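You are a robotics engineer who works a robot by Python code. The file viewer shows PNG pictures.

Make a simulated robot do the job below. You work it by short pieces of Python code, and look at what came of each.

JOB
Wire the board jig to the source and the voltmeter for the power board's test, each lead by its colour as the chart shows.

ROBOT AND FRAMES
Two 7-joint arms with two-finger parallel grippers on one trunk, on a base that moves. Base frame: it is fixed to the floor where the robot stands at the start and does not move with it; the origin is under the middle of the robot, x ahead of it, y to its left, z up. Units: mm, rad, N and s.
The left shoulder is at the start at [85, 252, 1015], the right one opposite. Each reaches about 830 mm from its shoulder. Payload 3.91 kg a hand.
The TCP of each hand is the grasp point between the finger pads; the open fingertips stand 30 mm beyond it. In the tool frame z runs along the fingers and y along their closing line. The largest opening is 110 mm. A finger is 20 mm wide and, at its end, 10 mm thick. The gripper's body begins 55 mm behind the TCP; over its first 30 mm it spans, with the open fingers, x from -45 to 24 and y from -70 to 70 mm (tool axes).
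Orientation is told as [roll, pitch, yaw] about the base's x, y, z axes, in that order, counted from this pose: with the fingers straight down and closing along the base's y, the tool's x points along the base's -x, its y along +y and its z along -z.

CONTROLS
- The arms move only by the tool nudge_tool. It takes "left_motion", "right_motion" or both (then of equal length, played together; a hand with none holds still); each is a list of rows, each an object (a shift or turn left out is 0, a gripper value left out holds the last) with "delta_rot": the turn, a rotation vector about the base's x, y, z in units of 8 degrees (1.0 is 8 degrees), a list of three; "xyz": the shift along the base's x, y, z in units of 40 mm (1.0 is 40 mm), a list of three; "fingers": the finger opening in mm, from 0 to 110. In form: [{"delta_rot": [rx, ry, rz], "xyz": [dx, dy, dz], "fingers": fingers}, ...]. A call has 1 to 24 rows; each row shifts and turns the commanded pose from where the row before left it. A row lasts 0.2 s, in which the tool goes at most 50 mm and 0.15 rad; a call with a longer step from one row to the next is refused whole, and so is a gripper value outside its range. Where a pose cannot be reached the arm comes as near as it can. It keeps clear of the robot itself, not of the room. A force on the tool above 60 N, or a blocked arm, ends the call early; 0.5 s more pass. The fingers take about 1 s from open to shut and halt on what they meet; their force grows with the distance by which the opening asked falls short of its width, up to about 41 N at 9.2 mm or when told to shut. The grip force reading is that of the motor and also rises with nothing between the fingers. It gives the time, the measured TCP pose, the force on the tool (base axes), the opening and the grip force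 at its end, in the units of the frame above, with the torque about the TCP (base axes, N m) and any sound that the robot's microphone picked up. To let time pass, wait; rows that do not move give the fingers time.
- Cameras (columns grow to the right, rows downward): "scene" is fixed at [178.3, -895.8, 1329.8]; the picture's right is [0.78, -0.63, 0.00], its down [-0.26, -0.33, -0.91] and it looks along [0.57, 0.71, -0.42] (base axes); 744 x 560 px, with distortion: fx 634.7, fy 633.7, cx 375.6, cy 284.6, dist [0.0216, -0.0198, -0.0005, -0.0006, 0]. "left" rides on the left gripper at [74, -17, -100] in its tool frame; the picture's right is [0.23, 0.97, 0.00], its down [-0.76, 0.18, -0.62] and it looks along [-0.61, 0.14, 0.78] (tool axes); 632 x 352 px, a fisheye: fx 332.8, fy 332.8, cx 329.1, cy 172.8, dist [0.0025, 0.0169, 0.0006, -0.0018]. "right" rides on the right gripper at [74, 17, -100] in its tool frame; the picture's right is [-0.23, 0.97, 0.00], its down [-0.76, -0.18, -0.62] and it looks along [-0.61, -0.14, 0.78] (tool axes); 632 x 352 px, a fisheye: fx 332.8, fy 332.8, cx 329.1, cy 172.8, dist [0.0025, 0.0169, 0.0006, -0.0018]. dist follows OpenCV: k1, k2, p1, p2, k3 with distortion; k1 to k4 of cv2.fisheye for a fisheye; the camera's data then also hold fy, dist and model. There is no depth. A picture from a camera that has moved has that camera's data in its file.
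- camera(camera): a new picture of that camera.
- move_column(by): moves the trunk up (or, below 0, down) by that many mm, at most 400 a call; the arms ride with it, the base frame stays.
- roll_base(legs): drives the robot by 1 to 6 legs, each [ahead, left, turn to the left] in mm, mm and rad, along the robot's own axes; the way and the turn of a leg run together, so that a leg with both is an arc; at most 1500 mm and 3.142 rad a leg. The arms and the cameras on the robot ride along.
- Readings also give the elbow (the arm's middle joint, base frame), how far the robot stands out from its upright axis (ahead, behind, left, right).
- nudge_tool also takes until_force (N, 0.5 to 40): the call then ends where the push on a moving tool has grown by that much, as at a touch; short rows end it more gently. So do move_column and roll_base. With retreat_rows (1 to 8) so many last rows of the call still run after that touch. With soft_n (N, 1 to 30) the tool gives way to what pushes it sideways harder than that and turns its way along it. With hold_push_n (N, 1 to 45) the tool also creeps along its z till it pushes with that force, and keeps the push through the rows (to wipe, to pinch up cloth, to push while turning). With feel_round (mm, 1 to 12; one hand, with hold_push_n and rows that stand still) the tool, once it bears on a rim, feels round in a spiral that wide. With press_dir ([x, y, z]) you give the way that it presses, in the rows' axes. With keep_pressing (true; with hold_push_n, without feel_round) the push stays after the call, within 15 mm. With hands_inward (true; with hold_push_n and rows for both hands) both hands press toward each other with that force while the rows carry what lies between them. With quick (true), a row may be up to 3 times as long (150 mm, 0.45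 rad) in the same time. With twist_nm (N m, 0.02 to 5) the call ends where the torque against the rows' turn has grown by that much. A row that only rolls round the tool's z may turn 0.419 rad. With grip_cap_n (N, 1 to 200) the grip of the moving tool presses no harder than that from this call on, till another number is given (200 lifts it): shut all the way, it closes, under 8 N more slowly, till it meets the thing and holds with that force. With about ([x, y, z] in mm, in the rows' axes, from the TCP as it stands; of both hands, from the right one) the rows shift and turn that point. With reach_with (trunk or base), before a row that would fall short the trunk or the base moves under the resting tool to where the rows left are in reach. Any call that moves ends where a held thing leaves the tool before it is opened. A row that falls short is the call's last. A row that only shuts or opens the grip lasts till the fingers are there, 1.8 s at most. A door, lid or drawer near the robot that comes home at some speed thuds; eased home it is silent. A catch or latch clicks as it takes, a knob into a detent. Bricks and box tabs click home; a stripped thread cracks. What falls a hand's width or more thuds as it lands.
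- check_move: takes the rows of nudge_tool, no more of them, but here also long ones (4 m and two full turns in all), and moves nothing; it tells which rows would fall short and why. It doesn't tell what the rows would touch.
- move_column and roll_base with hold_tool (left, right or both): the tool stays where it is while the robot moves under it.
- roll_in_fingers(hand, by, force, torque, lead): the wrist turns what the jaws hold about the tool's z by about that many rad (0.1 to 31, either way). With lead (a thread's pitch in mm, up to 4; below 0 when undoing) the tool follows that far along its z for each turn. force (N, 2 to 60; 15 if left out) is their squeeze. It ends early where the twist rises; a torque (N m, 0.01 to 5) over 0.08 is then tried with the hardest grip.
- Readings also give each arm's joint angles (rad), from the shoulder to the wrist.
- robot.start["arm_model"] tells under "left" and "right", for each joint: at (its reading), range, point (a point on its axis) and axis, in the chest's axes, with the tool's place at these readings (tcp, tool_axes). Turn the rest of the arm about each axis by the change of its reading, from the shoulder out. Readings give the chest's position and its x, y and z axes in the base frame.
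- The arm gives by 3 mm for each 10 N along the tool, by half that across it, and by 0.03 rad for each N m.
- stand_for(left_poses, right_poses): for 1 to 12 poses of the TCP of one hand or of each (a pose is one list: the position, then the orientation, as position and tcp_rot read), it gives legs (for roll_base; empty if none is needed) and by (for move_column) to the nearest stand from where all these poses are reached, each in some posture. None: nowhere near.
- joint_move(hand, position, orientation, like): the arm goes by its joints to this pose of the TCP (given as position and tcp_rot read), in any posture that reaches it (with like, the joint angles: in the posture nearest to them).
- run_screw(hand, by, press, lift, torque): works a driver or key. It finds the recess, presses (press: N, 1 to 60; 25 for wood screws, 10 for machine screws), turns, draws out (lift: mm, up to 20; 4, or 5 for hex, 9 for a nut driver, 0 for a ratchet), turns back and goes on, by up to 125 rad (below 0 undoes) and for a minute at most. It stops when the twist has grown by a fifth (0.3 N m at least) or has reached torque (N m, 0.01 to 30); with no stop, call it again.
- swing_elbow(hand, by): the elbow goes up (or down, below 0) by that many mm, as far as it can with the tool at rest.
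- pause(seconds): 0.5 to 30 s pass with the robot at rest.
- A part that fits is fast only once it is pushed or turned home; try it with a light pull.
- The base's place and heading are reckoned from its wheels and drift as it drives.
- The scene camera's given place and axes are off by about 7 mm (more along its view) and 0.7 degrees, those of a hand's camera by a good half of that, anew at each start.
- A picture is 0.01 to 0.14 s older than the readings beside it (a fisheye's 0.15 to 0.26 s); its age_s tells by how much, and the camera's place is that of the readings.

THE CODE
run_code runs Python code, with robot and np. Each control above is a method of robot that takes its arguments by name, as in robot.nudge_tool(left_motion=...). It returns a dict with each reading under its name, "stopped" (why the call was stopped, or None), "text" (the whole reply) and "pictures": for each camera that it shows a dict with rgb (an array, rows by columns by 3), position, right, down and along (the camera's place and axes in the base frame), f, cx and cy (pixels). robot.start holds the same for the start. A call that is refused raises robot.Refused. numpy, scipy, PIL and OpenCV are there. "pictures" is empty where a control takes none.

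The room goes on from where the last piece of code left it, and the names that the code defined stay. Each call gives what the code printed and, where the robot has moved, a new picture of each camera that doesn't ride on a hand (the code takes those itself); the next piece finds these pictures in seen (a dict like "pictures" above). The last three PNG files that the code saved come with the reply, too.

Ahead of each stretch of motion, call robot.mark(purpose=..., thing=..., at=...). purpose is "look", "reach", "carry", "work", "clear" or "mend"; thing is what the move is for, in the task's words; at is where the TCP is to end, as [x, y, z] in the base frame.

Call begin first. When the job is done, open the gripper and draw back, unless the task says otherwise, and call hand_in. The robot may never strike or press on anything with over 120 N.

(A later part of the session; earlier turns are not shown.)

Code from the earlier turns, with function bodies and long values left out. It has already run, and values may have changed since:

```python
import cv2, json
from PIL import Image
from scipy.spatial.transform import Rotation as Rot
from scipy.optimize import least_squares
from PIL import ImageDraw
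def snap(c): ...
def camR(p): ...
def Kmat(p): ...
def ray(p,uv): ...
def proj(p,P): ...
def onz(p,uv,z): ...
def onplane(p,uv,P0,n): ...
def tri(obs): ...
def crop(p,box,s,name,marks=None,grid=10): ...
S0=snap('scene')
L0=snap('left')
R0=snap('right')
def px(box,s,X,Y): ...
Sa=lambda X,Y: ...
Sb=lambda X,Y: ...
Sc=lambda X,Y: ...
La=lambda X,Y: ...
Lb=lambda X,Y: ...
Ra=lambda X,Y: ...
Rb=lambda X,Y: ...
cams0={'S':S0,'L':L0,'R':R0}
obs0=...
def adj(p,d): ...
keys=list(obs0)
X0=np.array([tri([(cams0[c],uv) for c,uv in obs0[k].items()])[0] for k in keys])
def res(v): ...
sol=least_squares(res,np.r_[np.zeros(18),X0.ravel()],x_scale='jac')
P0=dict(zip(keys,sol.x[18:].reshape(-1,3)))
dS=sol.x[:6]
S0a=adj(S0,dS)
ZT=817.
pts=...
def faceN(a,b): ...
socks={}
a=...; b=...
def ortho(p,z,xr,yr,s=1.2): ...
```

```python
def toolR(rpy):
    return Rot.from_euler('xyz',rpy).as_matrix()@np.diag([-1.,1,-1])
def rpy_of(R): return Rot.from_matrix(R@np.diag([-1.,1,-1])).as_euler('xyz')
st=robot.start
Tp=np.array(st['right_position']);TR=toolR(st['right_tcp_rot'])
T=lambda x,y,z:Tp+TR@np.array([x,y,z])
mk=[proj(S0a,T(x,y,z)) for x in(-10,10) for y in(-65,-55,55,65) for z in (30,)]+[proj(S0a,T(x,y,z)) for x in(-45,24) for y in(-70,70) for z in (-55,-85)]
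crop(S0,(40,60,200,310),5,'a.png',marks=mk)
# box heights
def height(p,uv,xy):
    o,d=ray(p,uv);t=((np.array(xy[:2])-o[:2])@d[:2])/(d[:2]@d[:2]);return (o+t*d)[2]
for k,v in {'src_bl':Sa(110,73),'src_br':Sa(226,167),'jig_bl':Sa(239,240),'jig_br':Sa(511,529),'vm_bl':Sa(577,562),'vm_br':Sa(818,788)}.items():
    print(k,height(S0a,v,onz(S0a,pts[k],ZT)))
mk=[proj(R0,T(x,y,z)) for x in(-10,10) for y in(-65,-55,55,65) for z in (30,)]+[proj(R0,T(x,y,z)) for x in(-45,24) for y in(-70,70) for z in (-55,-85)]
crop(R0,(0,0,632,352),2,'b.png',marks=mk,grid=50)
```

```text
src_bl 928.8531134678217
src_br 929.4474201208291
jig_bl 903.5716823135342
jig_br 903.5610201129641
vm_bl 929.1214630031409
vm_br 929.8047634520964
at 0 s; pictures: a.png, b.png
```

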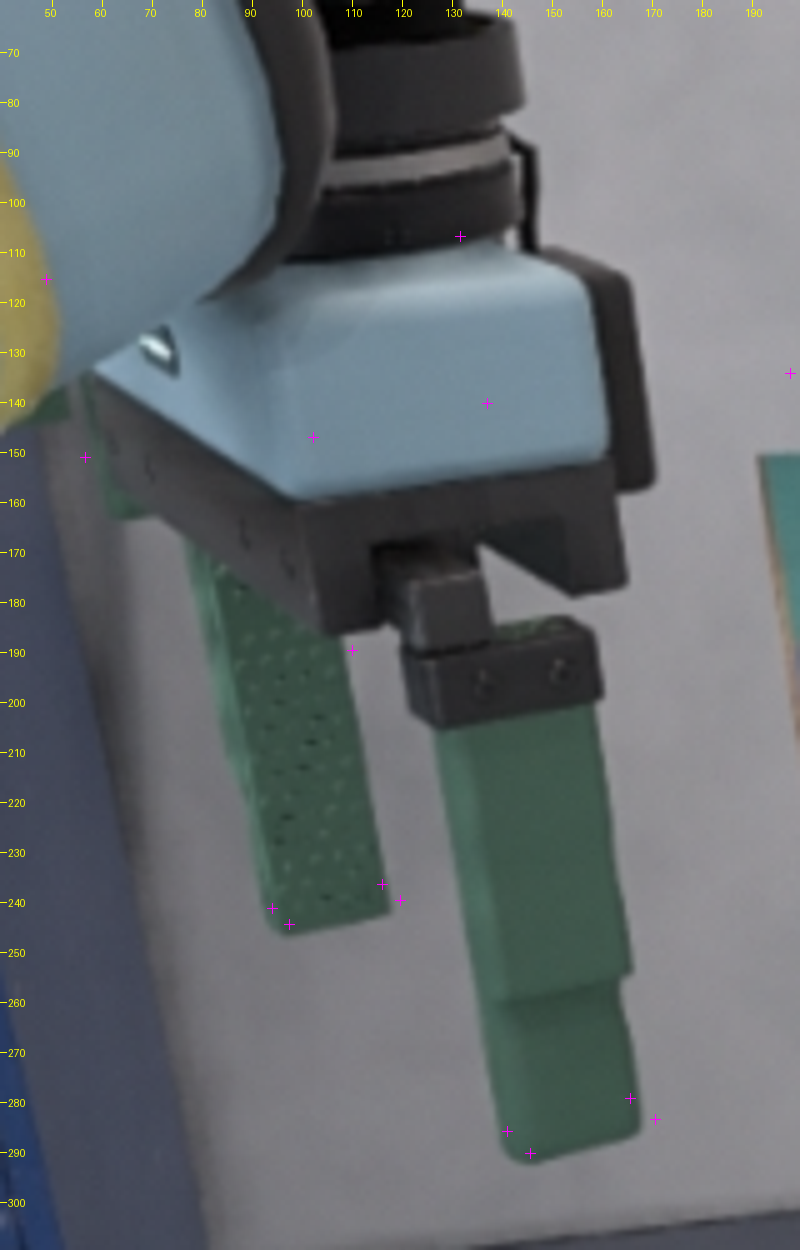

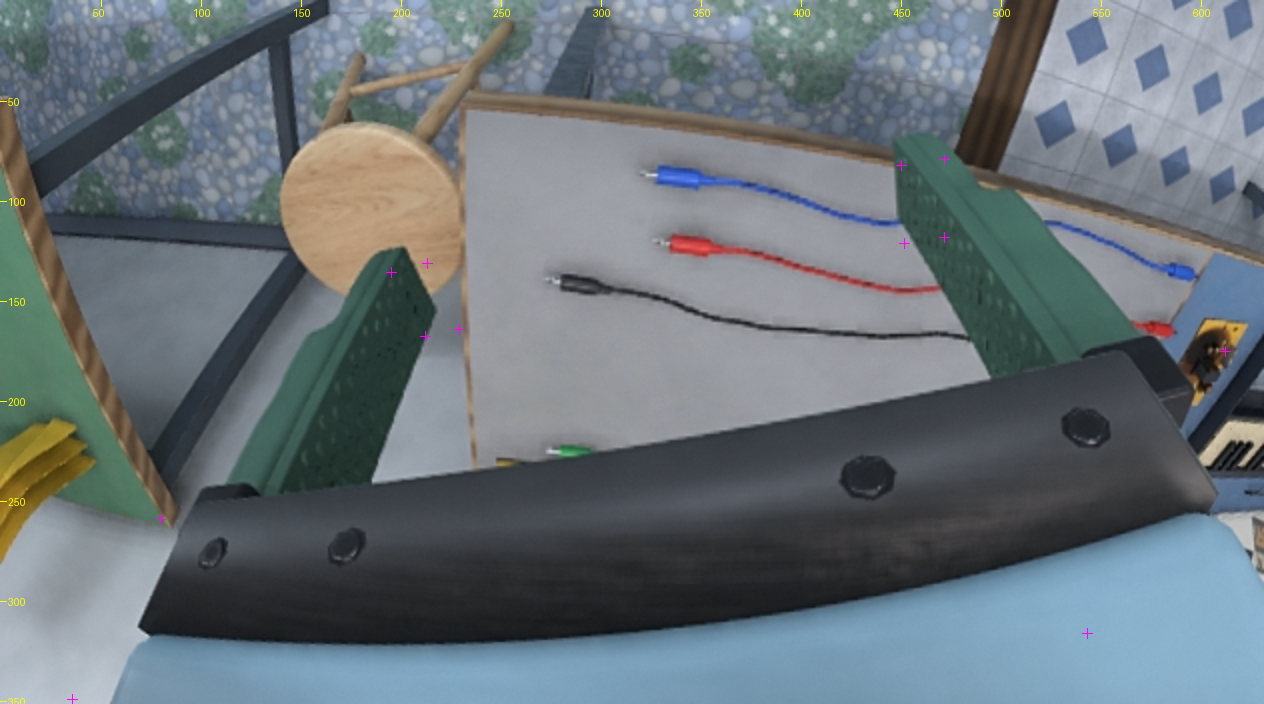

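```python
Sg=lambda X,Y:px((40,60),5,X,Y); Rf=lambda X,Y:px((0,0),2,X,Y)
toT=lambda X:TR.T@(X-Tp)
for nm,s_,r_ in [('housing low +x -y',Sg(317,637),Rf(197,502)),('housing up +x -y',Sg(297,503),Rf(140,628)),('tip inner +x -y',Sg(503,1150),Rf(404,247)),('tip inner +x +y',Sg(285,936),Rf(896,143)),('tip inner -x +y',Sg(392,912),Rf(897,218)),('housing up +x +y',Sg(93,372),Rf(1217,495))]:
    X,e=tri([(S0a,s_),(R0,r_)]);print(nm,toT(X),np.array(e).ravel())
for y in (-70,-60,-55,-50):
    print(y,[toT(onplane(S0a,Sg(*q),T(0,y,0),TR[:,1])) for q in [(317,637),(628,587),(297,503),(612,460),(655,487)]])
# hand camera: housing corners on plane x=const
for x in (20,24):
    print(x,[toT(onplane(R0,Rf(*q),T(x,0,0),TR[:,0])) for q in [(197,502),(1121,353),(140,628),(1217,495)]])
print([toT(onplane(R0,Rf(*q),T(10,0,0),TR[:,0])) for q in [(404,247),(896,143),(385,250),(925,135)]])
```

```text
housing low +x -y [ 25.94 -59.55 -54.46] [-0.29  0.4   0.19  1.26]
housing up +x -y [ 25.14 -59.95 -74.01] [-0.04  0.11  0.03  0.32]
tip inner +x -y [ 13.73 -59.83  31.2 ] [-1.38  0.99  0.48  2.62]
tip inner +x +y [12.66 54.82 32.47] [-1.61  0.99  0.41  3.69]
tip inner -x +y [-6.3  54.16 32.42] [-1.57  1.25  0.53  3.83]
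housing up +x +y [ 22.51  58.03 -71.34] [-0.03  0.11  0.17  0.47]
-70 [array([ 28.41, -70.  , -57.72]), array([-16.08, -70.  , -57.28]), array([ 27.72, -70.  , -76.56]), array([-16.41, -70.  , -76.11]), array([-22.17, -70.  , -71.28])]
-60 [array([ 25.81, -60.  , -54.84]), array([-19.65, -60.  , -54.39]), array([ 25.11, -60.  , -74.09]), array([-19.99, -60.  , -73.63]), array([-25.87, -60.  , -68.7 ])]
-55 [array([ 24.51, -55.  , -53.39]), array([-21.44, -55.  , -52.94]), array([ 23.8 , -55.  , -72.86]), array([-21.78, -55.  , -72.39]), array([-27.73, -55.  , -67.41])]
-50 [array([ 23.21, -50.  , -51.95]), array([-23.22, -50.  , -51.49]), array([ 22.5 , -50.  , -71.62]), array([-23.57, -50.  , -71.15]), array([-29.58, -50.  , -66.11])]
20 [array([ 20.  , -69.57, -48.28]), array([ 20.  ,  60.08, -47.67]), array([ 20.  , -68.2 , -71.21]), array([ 20.  ,  60.11, -69.84])]
24 [array([ 24.  , -63.1 , -52.12]), array([ 24.  ,  56.8 , -51.55]), array([ 24.  , -61.83, -73.32]), array([ 24.  ,  56.83, -72.06])]
[array([ 10.  , -66.14,  42.72]), array([10.  , 57.64, 42.43]), array([ 10.  , -72.63,  44.13]), array([10.  , 65.7 , 44.57])]
at 0 s; pictures: none, as the robot has not moved
```

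```python
AM=robot.start['arm_model']
def fk_chest(h,q,full=False):
    m=AM[h];R=np.eye(3);t=np.zeros(3);P=[]
    for i in range(7):
        a=np.array(m['axis'][i]);a=a/np.linalg.norm(a);p=np.array(m['point'][i])
        P.append(R@p+t)
        Ri=Rot.from_rotvec(a*(q[i]-m['at'][i])).as_matrix()
        t=t+R@(p-Ri@p);R=R@Ri
    out=(R@np.array(m['tcp'])+t, R@np.array(m['tool_axes']).T)
    return out+(P,) if full else out
def chest(r): return np.array(r['chest position']),np.array(r['chest axes']).T
cp,cR=chest(st)
for h in ('left','right'):
    p,R,P=fk_chest(h,st[h+'_joint angles'],True);print(cp+cR@p,rpy_of(cR@R));print(np.array([cp+cR@x for x in P]))
    print(np.linalg.norm(P[3]-P[1]),np.linalg.norm(P[5]-P[3]),np.linalg.norm(p-P[5]))
TH=np.radians(-21.4);U=np.array([np.cos(TH),np.sin(TH),0]);V=np.array([-np.sin(TH),np.cos(TH),0]);Z=np.array([0,0,1.])
B=lambda u,v,z:u*U+v*V+z*Z
uvz=lambda P:np.array([P@U,P@V,P[2]])
def Rg(yaw_deg,lean_deg,tilt_deg=0):
    # yaw: forward direction of hand (base frame, deg); lean: fingers point forward by that much; tilt: roll about forward axis
    return (Rot.from_euler('z',yaw_deg,degrees=True)*Rot.from_euler('x',tilt_deg,degrees=True)*Rot.from_euler('y',-lean_deg,degrees=True)).as_matrix()@np.diag([-1.,1,-1])
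P0['greenL']=onz(S0a,pts['greenL'],823.7)
for k in ['greenL','blackL','redL','blueL','greenR','blackR','redR','blueR']: print(k,uvz(P0[k]))
for k in socks: print(k,uvz(socks[k]))
def pose(P,R,d=5): return list(P-R[:,2]*(30-d))+list(rpy_of(R))
Lp=[pose(P0[k],Rg(68.6,20)) for k in['blackL','redL','blueL']]+[pose(socks[k]-U*15,Rg(-21.4,20)) for k in['DC+','DC-','OUT+','OUT-']]+[pose(B(830,110,820),Rg(68.6,0))]
Rp=[pose(P0[k],Rg(-111.4,20)) for k in['blackR','redR','blueR']]+[pose(socks[k]-U*15,Rg(-21.4,20)) for k in['IN+','IN-','V','COM']]+[pose(B(830,-150,820),Rg(-111.4,0))]
r=robot.stand_for(left_poses=[list(map(float,p)) for p in Lp],right_poses=[list(map(float,p)) for p in Rp]);print(r['text'])
```

```text
[ 364.29  -26.09 1157.09] [ 0. -0.  0.]
[[  84.7   181.5  1014.85]
 [  84.7   251.5  1014.85]
 [ 169.27  258.1  1067.53]
 [ 361.73  246.11 1201.6 ]
 [ 380.02  162.18 1258.14]
 [ 364.06  -26.13 1347.13]
 [ 364.17  -26.16 1292.12]]
334.1528695377595 308.7119826175429 190.05404494282317
[ 329.87 -374.63 1133.42] [-0.  0.  0.]
[[  84.7  -182.5  1014.85]
 [  84.7  -252.5  1014.85]
 [  81.05 -338.87 1064.81]
 [  95.91 -531.69 1198.03]
 [ 175.78 -495.69 1251.78]
 [ 329.89 -374.3  1323.44]
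 [ 329.89 -374.37 1268.43]]
334.10767934951645 308.6243633416857 190.02918197157823
greenL [832.99 216.71 823.7 ]
blackL [683.82 204.3  823.82]
redL [613.69 280.41 823.74]
blueL [550.42 264.54 823.64]
greenR [ 832.75 -250.93  823.59]
blackR [ 647.38 -255.76  823.73]
redR [ 603.59 -180.75  823.73]
blueR [ 552.49 -196.85  823.85]
DC+ [863.67 196.78 857.76]
DC- [868.09 142.41 857.29]
IN+ [869.11  66.66 857.4 ]
IN- [869.24  12.79 857.15]
OUT+ [869.41 -56.85 857.04]
OUT- [ 869.55 -111.72  856.49]
V [ 857.32 -233.29  857.44]
COM [ 859.54 -288.92  857.45]
legs: [[225.0, -150.0, 0.0], [0.0, 0.0, -0.262]]
by: 100.0
at 0 s; pictures: scene
```

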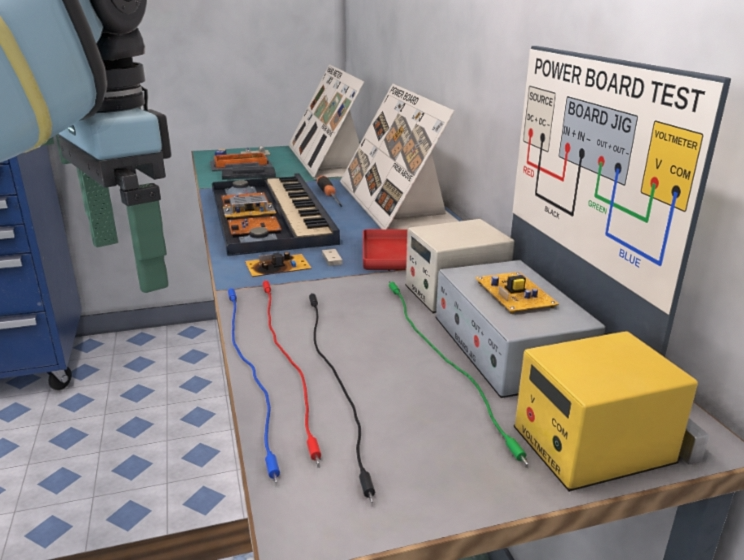

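```python
R0a=adj(R0,sol.x[12:18]);L0a=adj(L0,sol.x[6:12])
print('leg foot',uvz(onz(R0a,Rf(597,10),0)),uvz(onz(L0a,Rf(340,3),0)))
print('corner',uvz(onz(R0a,Rf(463,100),ZT)))
for z in (450,500,550):print('stool',uvz(onz(R0a,Rf(373,212),z)))
print('stool feet',uvz(onz(R0a,Rf(508,22),0)),uvz(onz(R0a,Rf(358,58),0)))
def rotm(a,t):
    K=np.array([[0,-a[2],a[1]],[a[2],0,-a[0]],[-a[1],a[0],0]]);return np.eye(3)+np.sin(t)*K+(1-np.cos(t))*K@K
MOD={h:dict(A=np.array([np.array(a)/np.linalg.norm(a) for a in AM[h]['axis']]),P=np.array(AM[h]['point']),q0=np.array(AM[h]['at']),tcp=np.array(AM[h]['tcp']),TR=Rot.from_matrix(np.array(AM[h]['tool_axes']).T).as_matrix(),rng=np.array(AM[h]['range'])) for h in AM}
def fkj(h,q):
    m=MOD[h];R=np.eye(3);t=np.zeros(3);Ps=[];As=[]
    for i in range(7):
        Ps.append(R@m['P'][i]+t);As.append(R@m['A'][i])
        Ri=rotm(m['A'][i],q[i]-m['q0'][i]);t=t+R@(m['P'][i]-Ri@m['P'][i]);R=R@Ri
    p=R@m['tcp']+t;Ps=np.array(Ps);As=np.array(As)
    J=np.r_[np.cross(As,p-Ps).T/300,As.T]
    return p,R@m['TR'],J,Ps
def ik(h,p,R,q,it=60,center=.3):
    rng=MOD[h]['rng'];q=np.array(q,float)
    for k in range(it):
        pp,RR,J,Ps=fkj(h,q);e=np.r_[(p-pp)/300,Rot.from_matrix(R@RR.T).as_rotvec()]
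        Ji=J.T@np.linalg.inv(J@J.T+1e-4*np.eye(6))
        g=np.exp(-(q-rng[:,0])/.2)-np.exp(-(rng[:,1]-q)/.2)
        dq=Ji@e+(center*(np.eye(7)-Ji@J)@g if k<it-5 else 0)
        dq*=min(1,.4/max(np.abs(dq).max(),1e-9));q=np.clip(q+dq,rng[:,0],rng[:,1])
    pp,RR,J,Ps=fkj(h,q);err=np.linalg.norm(p-pp)+300*Rot.from_matrix(R@RR.T).magnitude()
    return q,err,np.minimum(q-rng[:,0],rng[:,1]-q).min(),Ps
def chest_at(u,v,hd,dz):
    Rz=Rot.from_euler('z',hd,degrees=True).as_matrix()
    return B(u,v,0)+Rz@np.array([72,0,1026.3+dz]),Rz@cR
import time;t0=time.time()
seed={'right':np.array(st['right_joint angles']),'left':np.array(st['left_joint angles'])}
for (u,v,hd,dz) in [(200,-20,-21.4,100),(240,-20,-21.4,100),(240,-20,-21.4,200),(200,-20,-21.4,200)]:
    c_p,c_R=chest_at(u,v,hd,dz);print(u,v,hd,dz)
    for h,PP in(('left',Lp),('right',Rp)):
        for ps in PP:
            q,err,mg,Ps=ik(h,c_R.T@(np.array(ps[:3])-c_p),c_R.T@toolR(ps[3:]),seed[h])
            print('  ',h,q,round(err,1),round(mg,2),uvz(c_p+c_R@Ps[3]).round())
print(time.time()-t0)
```

```text
leg foot [ 595.61 -314.81    0.  ] [ 758.91 -372.35    0.  ]
corner [ 514.67 -345.32  817.  ]
stool [ 809.8  -574.02  450.  ]
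stool [ 781.89 -552.48  500.  ]
stool [ 753.97 -530.94  550.  ]
stool feet [ 632.3  -476.37    0.  ] [ 714.93 -777.64    0.  ]
200 -20 -21.4 100
   left [ 2.28  0.61 -1.97  1.92 -1.7   1.56 -0.26] 0.0 0.45 [ 577.  400. 1133.]
   left [ 2.27  0.93 -1.98  2.22 -1.83  1.61 -0.25] 0.0 0.29 [ 510.  482. 1122.]
   left [ 2.27  0.93 -2.03  2.43 -1.85  1.63 -0.04] 0.0 0.08 [ 510.  482. 1121.]
   left [ 2.09  0.69 -1.6   1.59 -1.93  1.27 -2.18] 0.0 0.73 [ 564.  420. 1089.]
   left [ 2.11  0.55 -1.63  1.54 -1.93  1.29 -2.09] 0.0 0.72 [ 587.  381. 1092.]
   left [ 2.13  0.01 -1.67  1.12 -1.9   1.31 -1.96] 0.0 0.41 [ 621.  205. 1094.]
   left [ 2.1  -0.18 -1.64  0.89 -1.91  1.32 -2.01] 0.0 0.22 [ 609.  143. 1088.]
   left [ 2.13  0.35 -1.74  1.21 -1.55  1.38 -0.71] 0.0 0.63 [ 610.  319. 1092.]
   right [-0.81  2.48  1.1   2.06 -1.7   1.52 -0.17] 0.0 0.09 [ 566. -455. 1145.]
   right [-0.94  2.57  1.25  2.12 -1.69  1.65  0.07] 52.9 0.0 [ 583. -429. 1112.]
   right [-0.92  2.57  1.21  2.3  -1.7   1.63  0.22] 25.8 0.0 [ 583. -430. 1116.]
   right [-1.    2.57  1.46  1.44 -1.95  1.41 -1.67] 484.4 0.0 [ 583. -428. 1100.]
   right [-1.    2.57  1.46  1.45 -1.94  1.37 -1.76] 388.9 0.0 [ 583. -428. 1101.]
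   right [-0.82  2.49  1.2   1.62 -1.78  1.09 -2.09] 0.0 0.08 [ 568. -452. 1143.]
   right [-0.76  2.39  1.11  1.62 -1.72  1.02 -2.21] 0.0 0.17 [ 547. -479. 1155.]
   right [-0.98  2.57  1.35  1.28 -1.52  1.35 -0.67] 170.1 0.0 [ 583. -429. 1102.]
240 -20 -21.4 100
   left [ 2.29  0.65 -1.99  2.07 -1.71  1.57 -0.14] 0.0 0.44 [ 610.  410. 1134.]
   left [ 2.26  0.97 -2.    2.36 -1.86  1.63 -0.15] 0.0 0.15 [ 539.  492. 1119.]
   left [ 2.25  0.95 -2.06  2.51 -1.89  1.65  0.08] 27.5 0.0 [ 545.  486. 1117.]
   left [ 2.09  0.76 -1.61  1.77 -1.96  1.3  -2.07] 0.0 0.7 [ 588.  441. 1090.]
   left [ 2.12  0.62 -1.65  1.72 -1.96  1.31 -1.98] 0.0 0.69 [ 616.  402. 1094.]
   left [ 2.15  0.07 -1.7   1.34 -1.91  1.34 -1.81] 0.0 0.47 [ 662.  225. 1100.]
   left [ 2.12 -0.1  -1.68  1.14 -1.92  1.35 -1.84] 0.0 0.3 [ 656.  168. 1094.]
   left [ 2.14  0.44 -1.75  1.43 -1.58  1.37 -0.57] 0.0 0.64 [ 642.  347. 1096.]
   right [-0.79  2.46  1.07  2.2  -1.72  1.52 -0.05] 0.0 0.11 [ 601. -462. 1148.]
   right [-0.95  2.57  1.25  2.25 -1.7   1.66  0.2 ] 51.2 0.0 [ 623. -429. 1108.]
   right [-0.95  2.57  1.21  2.42 -1.72  1.66  0.36] 34.5 0.0 [ 623. -430. 1106.]
   right [-1.    2.57  1.46  1.56 -1.96  1.45 -1.57] 453.0 0.0 [ 623. -428. 1099.]
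   right [-1.    2.57  1.46  1.58 -1.96  1.41 -1.66] 353.2 0.0 [ 623. -428. 1100.]
   right [-0.77  2.42  1.15  1.8  -1.83  1.09 -1.97] 0.0 0.14 [ 595. -470. 1153.]
   right [-0.7   2.32  1.04  1.8  -1.78  1.01 -2.09] 0.0 0.24 [ 570. -498. 1165.]
   right [-0.96  2.57  1.33  1.46 -1.54  1.33 -0.56] 109.0 0.0 [ 623. -429. 1108.]
240 -20 -21.4 200
   left [ 2.02  0.61 -1.98  1.93 -1.94  1.5  -0.15] 0.0 0.5 [ 611.  400. 1158.]
   left [ 1.94  0.92 -1.98  2.21 -2.12  1.54 -0.15] 0.0 0.31 [ 543.  480. 1151.]
   left [ 1.9   0.91 -2.05  2.38 -2.2   1.6   0.05] 0.0 0.13 [ 542.  478. 1139.]
   left [ 1.92  0.72 -1.68  1.67 -2.12  1.14 -2.04] 0.0 0.74 [ 589.  429. 1143.]
   left [ 1.95  0.58 -1.71  1.62 -2.12  1.17 -1.95] 0.0 0.74 [ 614.  389. 1143.]
   left [ 1.96  0.03 -1.74  1.22 -2.07  1.23 -1.81] 0.0 0.43 [ 653.  213. 1136.]
   left [ 1.92 -0.14 -1.7   1.01 -2.08  1.24 -1.86] 0.0 0.26 [ 642.  155. 1128.]
   left [ 1.94  0.39 -1.74  1.3  -1.73  1.26 -0.62] 0.0 0.74 [ 637.  330. 1133.]
   right [-0.99  2.53  0.96  2.06 -1.92  1.39 -0.01] 0.0 0.03 [ 615. -442. 1190.]
   right [-1.15  2.57  1.14  2.11 -1.95  1.57  0.19] 81.7 0.0 [ 615. -430. 1147.]
   right [-1.15  2.57  1.07  2.26 -2.    1.58  0.33] 61.4 0.0 [ 614. -431. 1145.]
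   right [-1.15  2.57  1.39  1.51 -2.12  1.37 -1.54] 486.6 0.0 [ 617. -428. 1154.]
   right [-1.15  2.57  1.38  1.52 -2.12  1.31 -1.63] 387.0 0.0 [ 617. -428. 1153.]
   right [-0.92  2.5   1.04  1.7  -1.99  0.92 -1.88] 0.0 0.07 [ 610. -451. 1210.]
   right [-0.86  2.4   0.94  1.69 -1.94  0.83 -1.98] 0.0 0.16 [ 591. -478. 1224.]
   right [-1.11  2.57  1.24  1.35 -1.62  1.16 -0.57] 160.6 0.0 [ 618. -429. 1163.]
200 -20 -21.4 200
   left [ 2.03  0.57 -1.95  1.78 -1.91  1.48 -0.26] 0.0 0.52 [ 578.  389. 1159.]
   left [ 1.97  0.87 -1.95  2.08 -2.07  1.51 -0.24] 0.0 0.44 [ 516.  470. 1155.]
   left [ 1.94  0.88 -2.01  2.27 -2.14  1.56 -0.05] 0.0 0.24 [ 511.  472. 1147.]
   left [ 1.93  0.64 -1.66  1.49 -2.05  1.11 -2.15] 0.0 0.81 [ 564.  406. 1142.]
   left [ 1.95  0.51 -1.69  1.43 -2.06  1.13 -2.08] 0.0 0.8 [ 585.  368. 1141.]
   left [ 1.94 -0.04 -1.7   0.99 -2.04  1.19 -1.98] 0.0 0.36 [ 609.  189. 1133.]
   left [ 1.91 -0.25 -1.66  0.71 -2.04  1.18 -2.06] 0.0 0.16 [ 592.  122. 1128.]
   left [ 1.93  0.29 -1.71  1.05 -1.68  1.27 -0.77] 0.0 0.69 [ 605.  299. 1130.]
   right [-0.99  2.56  1.    1.92 -1.88  1.38 -0.13] 0.0 0.01 [ 579. -435. 1189.]
   right [-1.14  2.57  1.16  1.99 -1.91  1.55  0.07] 87.3 0.0 [ 576. -430. 1151.]
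   right [-1.14  2.57  1.09  2.16 -1.96  1.55  0.21] 55.2 0.0 [ 575. -431. 1150.]
   right [-1.15  2.57  1.39  1.4  -2.09  1.32 -1.63] 518.7 0.0 [ 577. -428. 1154.]
   right [-1.15  2.57  1.38  1.4  -2.08  1.26 -1.72] 423.8 0.0 [ 577. -428. 1154.]
   right [-0.97  2.56  1.1   1.52 -1.9   0.91 -2.02] 0.0 0.01 [ 580. -434. 1200.]
   right [-0.91  2.47  1.    1.51 -1.83  0.82 -2.13] 0.0 0.1 [ 565. -460. 1213.]
   right [-1.12  2.57  1.27  1.18 -1.58  1.18 -0.69] 223.0 0.0 [ 578. -429. 1159.]
3.310567617416382
at 0 s; pictures: none, as the robot has not moved
```

```python
seed['right']=np.array([2.1,.6,-1.7,1.7,-1.9,1.3,-1.]);seed['left']=np.array([2.1,.6,-1.7,1.7,-1.9,1.3,-1.])
for (u,v,hd,dz) in [(220,-20,-21.4,150)]:
    c_p,c_R=chest_at(u,v,hd,dz);print(u,v,hd,dz)
    for h,PP in(('left',Lp),('right',Rp)):
        for ps in PP:
            q,err,mg,Ps=ik(h,c_R.T@(np.array(ps[:3])-c_p),c_R.T@toolR(ps[3:]),seed[h])
            print('  ',h,q,round(err,1),round(mg,2),uvz(c_p+c_R@Ps[3]).round())
# green cable trace
def trace(p,z,col,ur,vr):
    us=np.arange(ur[0],ur[1],.5);out=[]
    for v in vr:
        uv=proj(p,np.array([B(u,v,z) for u in us])).astype(np.float32)
        c=cv2.remap(p['rgb'],uv[None,:,0],uv[None,:,1],cv2.INTER_LINEAR)[0].astype(float)
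        s={'green':c[:,1]-(c[:,0]+c[:,2])/2,'red':c[:,0]-(c[:,1]+c[:,2])/2,'blue':c[:,2]-(c[:,0]+c[:,1])/2,'black':150-c.mean(1)}[col]
        w=np.clip(s-s.max()/2,0,None);out.append((v,(us*w).sum()/w.sum(),(w>0).sum()*.5))
    return np.array(out)
print(trace(S0a,819.5,'green',(780,855),range(-240,220,20)))
```

```text
220 -20 -21.4 150
   left [ 2.15  0.61 -1.98  1.94 -1.82  1.53 -0.2 ] 0.0 0.48 [ 596.  402. 1145.]
   left [ 2.1   0.93 -1.98  2.23 -1.98  1.58 -0.19] 0.0 0.28 [ 528.  482. 1136.]
   left [ 2.09  0.92 -2.04  2.42 -2.03  1.62  0.02] 0.0 0.09 [ 529.  481. 1130.]
   left [ 2.06  0.7  -1.72  1.65 -1.99  1.17 -2.09] 0.0 0.84 [ 579.  425. 1129.]
   left [ 2.07  0.57 -1.73  1.59 -1.99  1.19 -2.  ] 0.0 0.82 [ 603.  386. 1128.]
   left [ 2.05  0.03 -1.72  1.19 -1.97  1.27 -1.88] 0.0 0.43 [ 639.  211. 1118.]
   left [ 2.02 -0.15 -1.68  0.97 -1.99  1.28 -1.93] 0.0 0.25 [ 628.  151. 1109.]
   left [ 2.01  0.38 -1.7   1.27 -1.67  1.34 -0.66] 0.0 0.66 [ 623.  328. 1107.]
   right [ 2.15  0.68 -1.99  2.08 -1.86  1.55 -0.11] 0.0 0.44 [ 584. -460. 1144.]
   right [ 2.17  0.44 -2.03  2.12 -1.78  1.53  0.15] 0.0 0.39 [ 620. -390. 1148.]
   right [ 2.15  0.48 -2.06  2.3  -1.83  1.55  0.3 ] 0.0 0.22 [ 615. -402. 1143.]
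   right [ 2.02 -0.14 -1.68  1.   -1.99  1.28 -1.92] 0.0 0.27 [ 630. -198. 1110.]
   right [ 2.05  0.04 -1.72  1.2  -1.97  1.26 -1.88] 0.0 0.44 [ 639. -255. 1118.]
   right [ 2.06  0.71 -1.72  1.67 -2.    1.17 -2.06] 0.0 0.83 [ 578. -466. 1129.]
   right [ 2.06  0.83 -1.71  1.67 -1.97  1.13 -2.19] 0.0 0.82 [ 554. -496. 1130.]
   right [ 2.01  0.38 -1.7   1.27 -1.67  1.34 -0.66] 0.0 0.66 [ 623. -368. 1107.]
[[-240.    836.12   14.  ]
 [-220.    835.91    6.5 ]
 [-200.    834.74    5.  ]
 [-180.    836.7     5.  ]
 [-160.    841.21    5.  ]
 [-140.    844.85    5.  ]
 [-120.    847.39    5.  ]
 [-100.    847.57    5.5 ]
 [ -80.    845.2     7.  ]
 [ -60.    839.39    6.5 ]
 [ -40.    833.81    7.  ]
 [ -20.    830.89    6.5 ]
 [   0.    828.33    6.5 ]
 [  20.    826.05    6.5 ]
 [  40.    823.66    7.  ]
 [  60.    821.1     6.5 ]
 [  80.    821.33    6.  ]
 [ 100.    820.95    6.5 ]
 [ 120.    824.18    6.  ]
 [ 140.    830.01    5.5 ]
 [ 160.    834.04    5.5 ]
 [ 180.    836.41    6.5 ]
 [ 200.    835.43   10.5 ]]
at 0 s; pictures: none, as the robot has not moved
```

```python
def show(r):
    for h in('left','right'):
        if h+'_position' in r:
            print(h,'uvz',uvz(np.array(r[h+'_position'])).round(1),'rpy',np.degrees(r[h+'_tcp_rot']).round(1),'F',uvz(np.array(r[h+'_force'])).round(1),'gap',r[h+'_finger_gap'],'gf',r[h+'_finger_force'],'q',r[h+'_joint angles'])
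    print('t',r.get('t'),'stopped',r.get('stopped'),{k:v for k,v in r.items() if k not in robot.start})
fl=lambda a:[float(x) for x in a]
robot.mark(purpose='reach',thing='green lead',at=fl(B(590,-45,1308)))
r=robot.move_column(by=150);print(r['text'])
r=robot.roll_base(legs=[[217,-59,-0.3745]]);print(r['text']);last=r
```

```text
t: 2.4
left_position: [365.8, -25.2, 1306.6]
left_tcp_rot: [-0.003, 0.002, 0.001]
left_force: [0.5, -0.1, -0.8]
left_ft_torque: [0.01, 0.03, 0.01]
left_finger_gap: 110.0
left_finger_force: 0.0
left_joint angles: [2.562, 0.061, -1.204, 1.375, -1.031, 2.014, -1.593]
left_elbow: [332.9, 243.1, 1349.7]
right_position: [330.7, -374.4, 1282.7]
right_tcp_rot: [0.0, -0.001, 0.0]
right_force: [0.2, 0.0, 1.0]
right_ft_torque: [0.0, 0.01, 0.01]
right_finger_gap: 109.8
right_finger_force: 0.1
right_joint angles: [0.38, 2.128, 0.681, 1.859, -0.813, 1.906, -2.506]
right_elbow: [88.6, -523.2, 1353.2]
trunk travel left (down, up): [-425.0, 89.0]
robot x, y, heading: [-3.5, -1.3, 0.001]
stands out: [425.0, 281.0, 319.0, 605.0]
chest position: [40.0, -0.2, 1168.9]
chest axes: [[0.9113, 0.0001, -0.4117], [0.0, 1.0, 0.0001], [0.4117, -0.0001, 0.9113]]
t: 4.5
left_position: [525.3, -253.4, 1307.6]
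left_tcp_rot: [-0.002, 0.001, -0.379]
left_force: [1.1, -0.4, -0.4]
left_ft_torque: [-0.02, -0.02, -0.02]
left_finger_gap: 110.0
left_finger_force: 0.1
left_joint angles: [2.566, 0.061, -1.204, 1.375, -1.03, 2.014, -1.593]
left_elbow: [593.9, 7.1, 1349.8]
right_position: [366.0, -565.2, 1283.4]
right_tcp_rot: [0.0, 0.001, -0.378]
right_force: [0.2, -0.6, -0.2]
right_ft_torque: [0.02, 0.0, 0.01]
right_finger_gap: 109.8
right_finger_force: 0.1
right_joint angles: [0.382, 2.128, 0.681, 1.859, -0.813, 1.906, -2.506]
right_elbow: [84.8, -616.1, 1354.9]
trunk travel left (down, up): [-423.0, 91.0]
robot x, y, heading: [194.7, -101.0, -0.376]
stands out: [425.0, 280.0, 319.0, 605.0]
chest position: [232.7, -110.4, 1169.9]
chest axes: [[0.8469, -0.3363, -0.4119], [0.3692, 0.9294, 0.0002], [0.3828, -0.1523, 0.9112]]
at 5 s; pictures: scene
```

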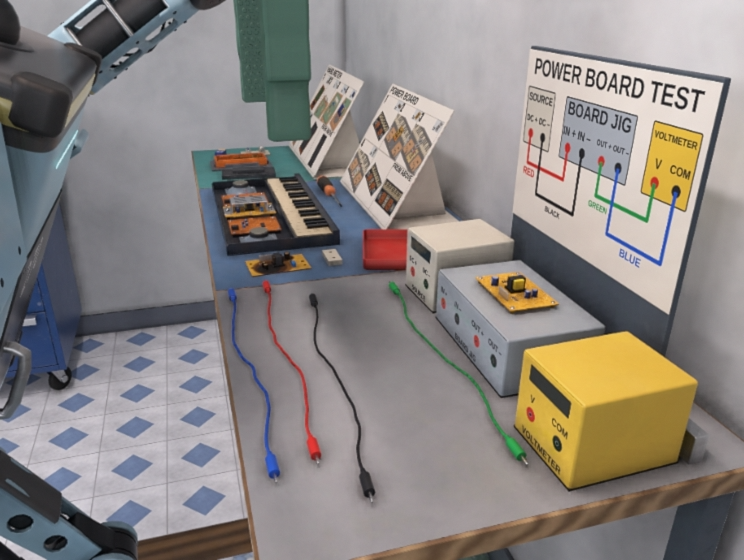

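```python
PIC={}
def shoot(tag,cs=('scene','left','right'),save=True):
    for c in cs:
        p=snap(c);p=dict(p)
        if c!='scene':
            p['tp']=np.array(last[c+'_position']);p['tR']=toolR(last[c+'_tcp_rot']);p['gap']=last[c+'_finger_gap']
        p['cam']=c;PIC[tag+c[0].upper()]=p
        if save: crop(p,(0,0,p['rgb'].shape[1],p['rgb'].shape[0]),2,c+'.png',grid=50)
shoot('1')
c_p,c_R=chest(last);print(uvz(c_p))
for h,PP in(('left',Lp),('right',Rp)):
    for ps in PP:
        q,err,mg,Ps=ik(h,c_R.T@(np.array(ps[:3])-c_p),c_R.T@toolR(ps[3:]),seed[h])
        print('  ',h,q,round(err,1),round(mg,2),uvz(c_p+c_R@Ps[3]).round())
```

```text
[ 256.94  -17.88 1169.9 ]
   left [ 1.99  0.58 -1.98  1.82 -1.79  1.51 -0.28] 0.0 0.5 [ 571.  391. 1147.]
   left [ 1.96  0.89 -1.98  2.12 -1.93  1.55 -0.26] 0.0 0.39 [ 508.  474. 1141.]
   left [ 1.94  0.89 -2.03  2.33 -1.97  1.59 -0.06] 0.0 0.18 [ 506.  476. 1137.]
   left [ 1.91  0.64 -1.76  1.49 -1.91  1.12 -2.17] 0.0 0.81 [ 561.  407. 1133.]
   left [ 1.92  0.5  -1.76  1.44 -1.92  1.15 -2.09] 0.0 0.81 [ 581.  368. 1132.]
   left [ 1.87 -0.04 -1.71  0.99 -1.92  1.23 -2.01] 0.0 0.36 [ 604.  190. 1116.]
   left [ 1.83 -0.24 -1.66  0.72 -1.95  1.23 -2.09] 0.0 0.16 [ 587.  123. 1107.]
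   left [ 1.84  0.3  -1.71  1.07 -1.61  1.34 -0.78] 0.0 0.67 [ 599.  302. 1107.]
   right [ 1.99  0.65 -1.99  1.96 -1.82  1.52 -0.21] 0.0 0.48 [ 555. -450. 1147.]
   right [ 2.01  0.44 -2.02  2.02 -1.75  1.52  0.04] 0.0 0.49 [ 586. -388. 1152.]
   right [ 2.    0.49 -2.05  2.21 -1.8   1.53  0.18] 0.0 0.31 [ 579. -405. 1149.]
   right [ 1.83 -0.22 -1.66  0.76 -1.94  1.24 -2.08] 0.0 0.18 [ 588. -170. 1108.]
   right [ 1.87 -0.03 -1.71  1.01 -1.92  1.22 -2.01] 0.0 0.37 [ 603. -233. 1116.]
   right [ 1.92  0.64 -1.76  1.51 -1.92  1.13 -2.15] 0.0 0.81 [ 557. -445. 1133.]
   right [ 1.91  0.74 -1.75  1.51 -1.89  1.09 -2.27] 0.0 0.73 [ 536. -475. 1134.]
   right [ 1.84  0.29 -1.71  1.06 -1.61  1.34 -0.79] 0.0 0.67 [ 596. -338. 1107.]
at 5 s; pictures: scene.png, left.png, right.png
```

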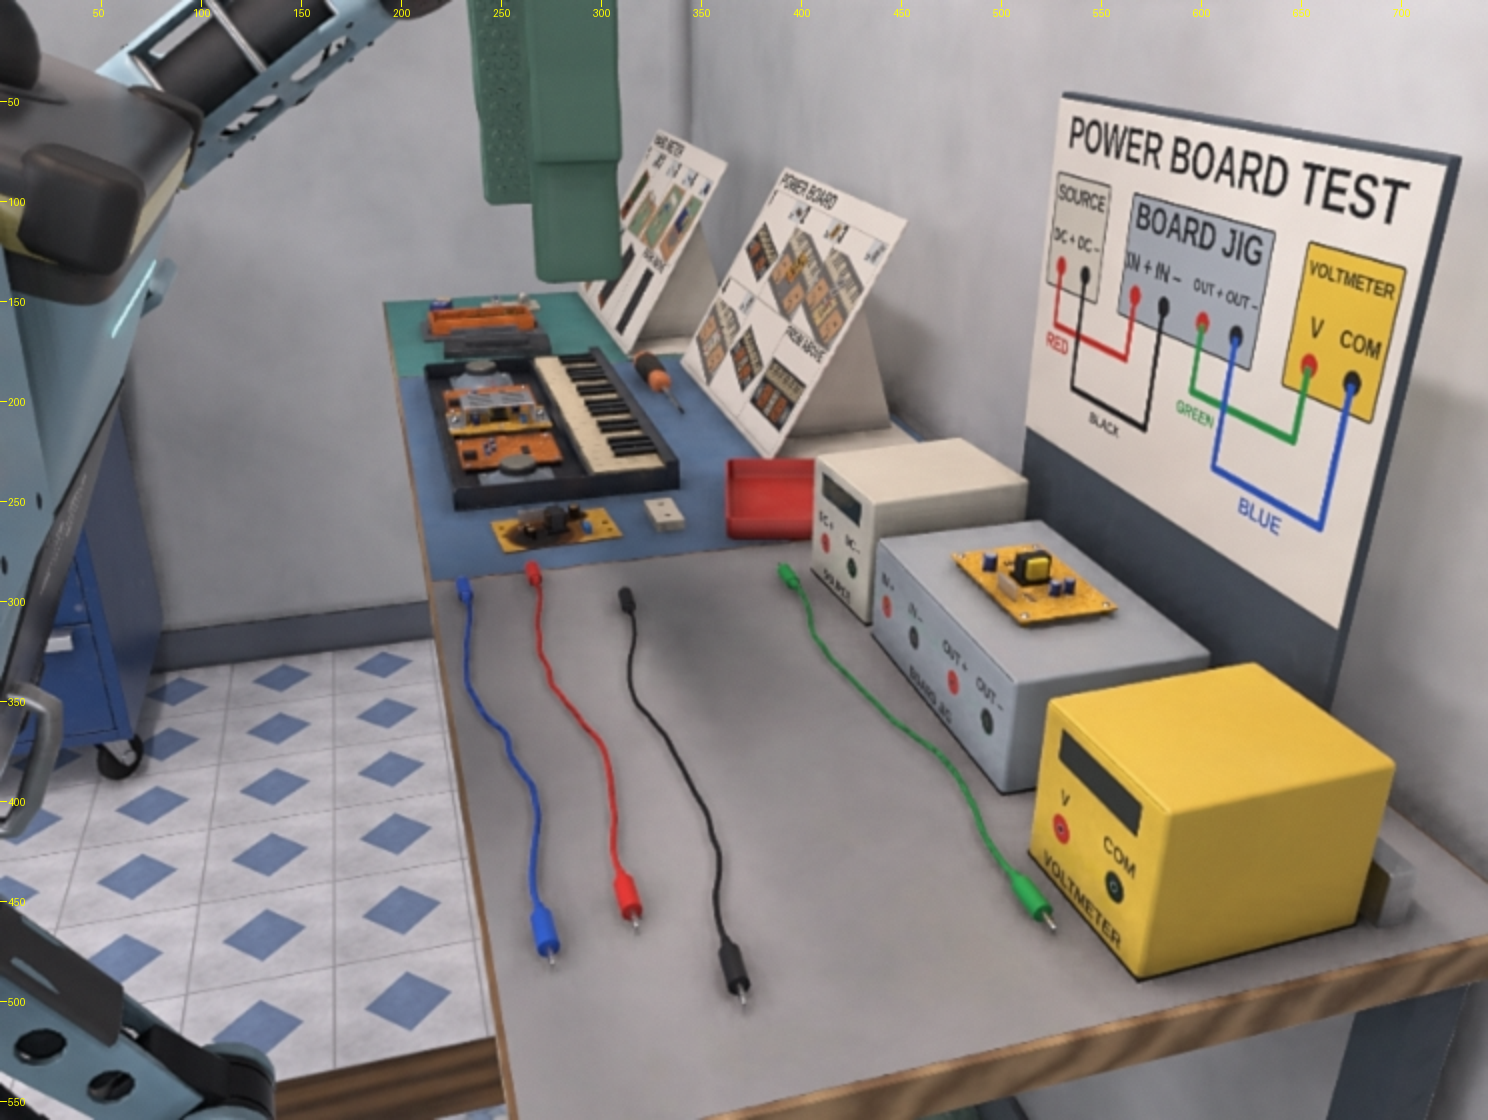

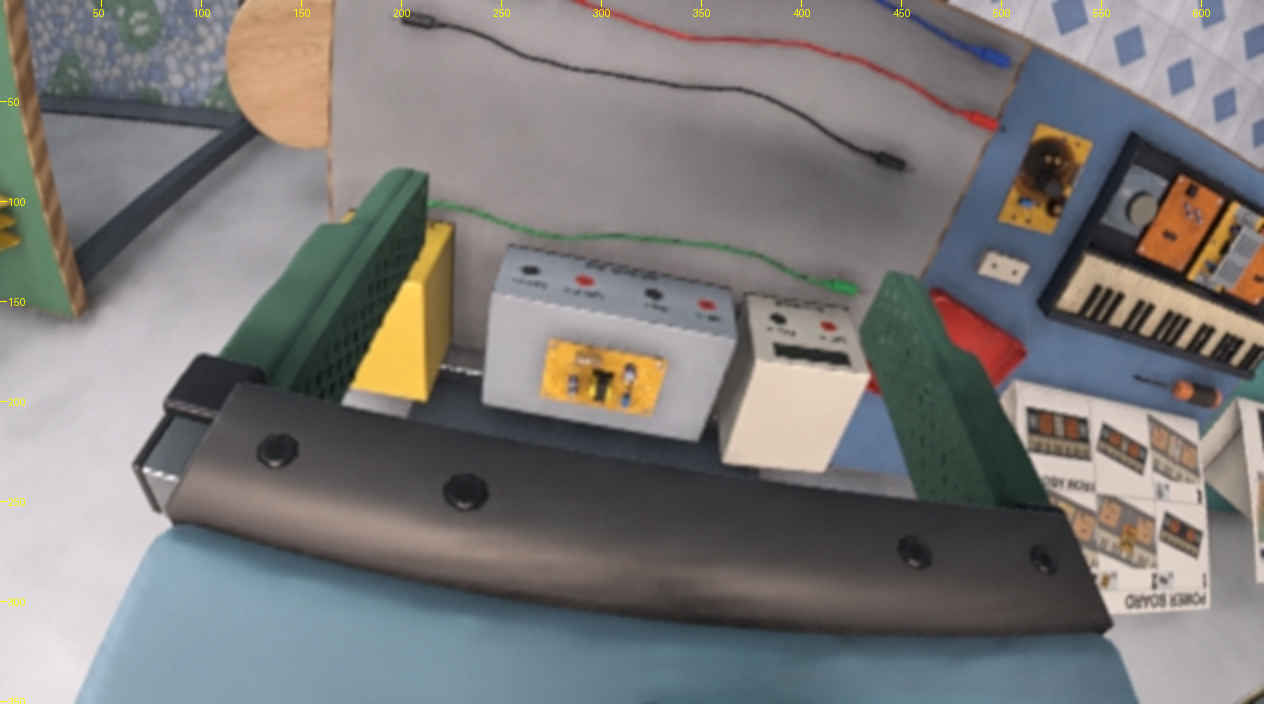

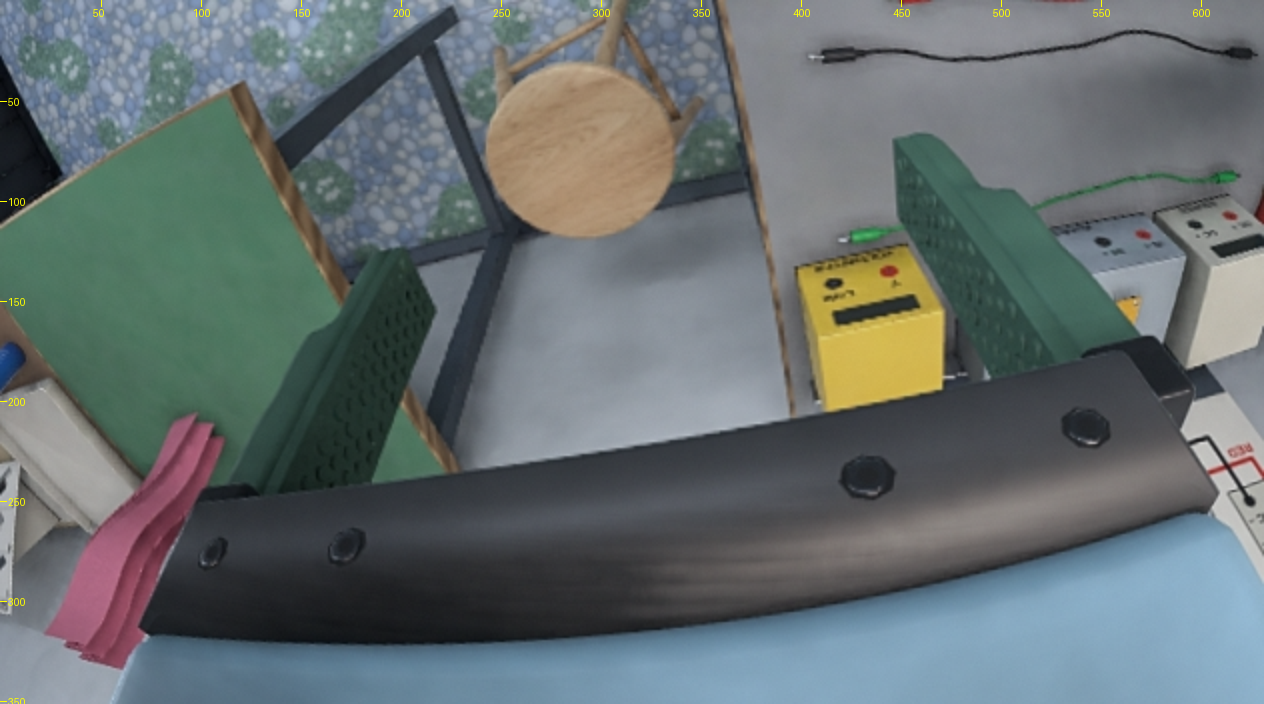

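```python
from scipy.spatial.transform import Slerp
def cur(h): return np.array(last[h+'_position'],float),toolR(last[h+'_tcp_rot'])
def path(h,wps,blend=30):
    # wps: list of (p,R or None,fingers or None); returns dense samples with rounded corners
    p,R=cur(h);f=last[h+'_finger_gap'];K=[(p,R,None)]
    for w in wps: K.append((np.array(w[0],float),w[1] if w[1] is not None else K[-1][1],w[2] if len(w)>2 else None))
    L=[max(np.linalg.norm(b[0]-a[0]),Rot.from_matrix(b[1]@a[1].T).magnitude()*330,1e-3) for a,b in zip(K,K[1:])]
    S=np.r_[0,np.cumsum(L)];sl=Slerp(S,Rot.from_matrix([k[1] for k in K]));Pk=np.array([k[0] for k in K])
    lin=lambda s:np.array([np.interp(s,S,Pk[:,i]) for i in range(3)])
    def at(s):
        s=min(max(s,0),S[-1]);pp=lin(s)
        for i in range(1,len(K)-1):
            b=min(blend,L[i-1]/2,L[i]/2)
            if abs(s-S[i])<b:
                t=(s-S[i]+b)/(2*b);pp=(1-t)**2*lin(S[i]-b)+2*t*(1-t)*Pk[i]+t*t*lin(S[i]+b)
        i=min(max(np.searchsorted(S,s),1),len(K)-1)
        return pp,sl(s).as_matrix(),K[i][2]
    return at,S[-1]
def profile(n,ease=True):
    w=np.ones(n)
    if ease and n>=4: w[0]=.5;w[-1]=.35;w[-2]=.75
    return np.r_[0,np.cumsum(w)]/w.sum()
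def mkrows(at,Ltot,n,ease=True):
    s=profile(n,ease)*Ltot;rows=[];p0,R0_,_=at(0)
    for x in s[1:]:
        p,R,f=at(x);row={'xyz':fl((p-p0)/40),'delta_rot':fl(Rot.from_matrix(R@R0_.T).as_rotvec()/np.radians(8))}
        if f is not None: row['fingers']=float(f)
        rows.append(row);p0,R0_=p,R
    return rows
def plan(left=None,right=None,step=42,blend=30,ease=True):
    PP={h:path(h,w,blend) for h,w in(('left',left),('right',right)) if w}
    Lm=max(v[1] for v in PP.values());n=1
    while np.diff(profile(n,ease)).max()*Lm>step: n+=1
    return {h+'_motion':mkrows(a,l,n,ease) for h,(a,l) in PP.items()}
def go(left=None,right=None,step=42,blend=30,ease=True,**kw):
    global last
    m=plan(left,right,step,blend,ease);n=len(next(iter(m.values())))
    for i in range(0,n,24):
        r=robot.nudge_tool(**{k:v[i:i+24] for k,v in m.items()},**kw);last=r
        if r['stopped']: break
    show(r);return r
def tipto(P,R): return np.array(P)-30*R[:,2]   # TCP for the fingertip centre at P
RF=Rg(-21.4,20)
pL=tipto(B(735,130,950),RF);pR=tipto(B(745,-175,950),RF)
qR,err,mg,_=ik('right',c_R.T@(pR-c_p),c_R.T@RF,seed['right']);print(qR,err,mg)
print(robot.check_move(**plan(left=[(pL,RF,70)]))['text'])
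robot.mark(purpose='reach',thing='green lead',at=fl(pL))
r=go(left=[(pL,RF,70)])
robot.mark(purpose='reach',thing='green lead',at=fl(pR))
r=robot.joint_move(hand='right',position=fl(pR),orientation=fl(rpy_of(RF)),like=fl(qR));last=r;show(r)
print(uvz(pL),uvz(pR))
shoot('2')
```

```text
[ 2.13  0.68 -1.75  1.96 -1.85  1.35 -1.82] 8.565778644770903e-14 0.5541080237728235
every row is in reach
left uvz [726.2 129.  978.1] rpy [ -0.1 -19.9 -21.5] F [-0.7 -0.6  0.4] gap 69.9 gf 0.0 q [2.103, 0.675, -1.719, 1.993, -1.866, 1.381, -1.778]
right uvz [ 546.4 -392.5 1283.9] rpy [  0.   -0.1 -21.7] F [ 0.1 -0.1  0.1] gap 109.8 gf 0.0 q [0.38, 2.128, 0.679, 1.861, -0.815, 1.904, -2.506]
t 7.2 stopped None {"left joints allow a turn about the tool's z of": [1.222, -5.061]}
left uvz [726.2 128.5 978.3] rpy [ -0.1 -19.9 -21.5] F [ 0.5 -1.   0.3] gap 69.9 gf 0.0 q [2.114, 0.675, -1.714, 1.997, -1.861, 1.388, -1.778]
right uvz [ 736.3 -174.7  977.9] rpy [  0.2 -20.3 -21.3] F [-0.2 -0.2  0. ] gap 109.8 gf 0.0 q [2.101, 0.684, -1.703, 1.963, -1.864, 1.377, -1.827]
t 12.3 stopped None {}
[724.74 130.   978.19] [ 734.74 -175.    978.19]
at 12 s; pictures: scene, scene.png, left.png, right.png
```

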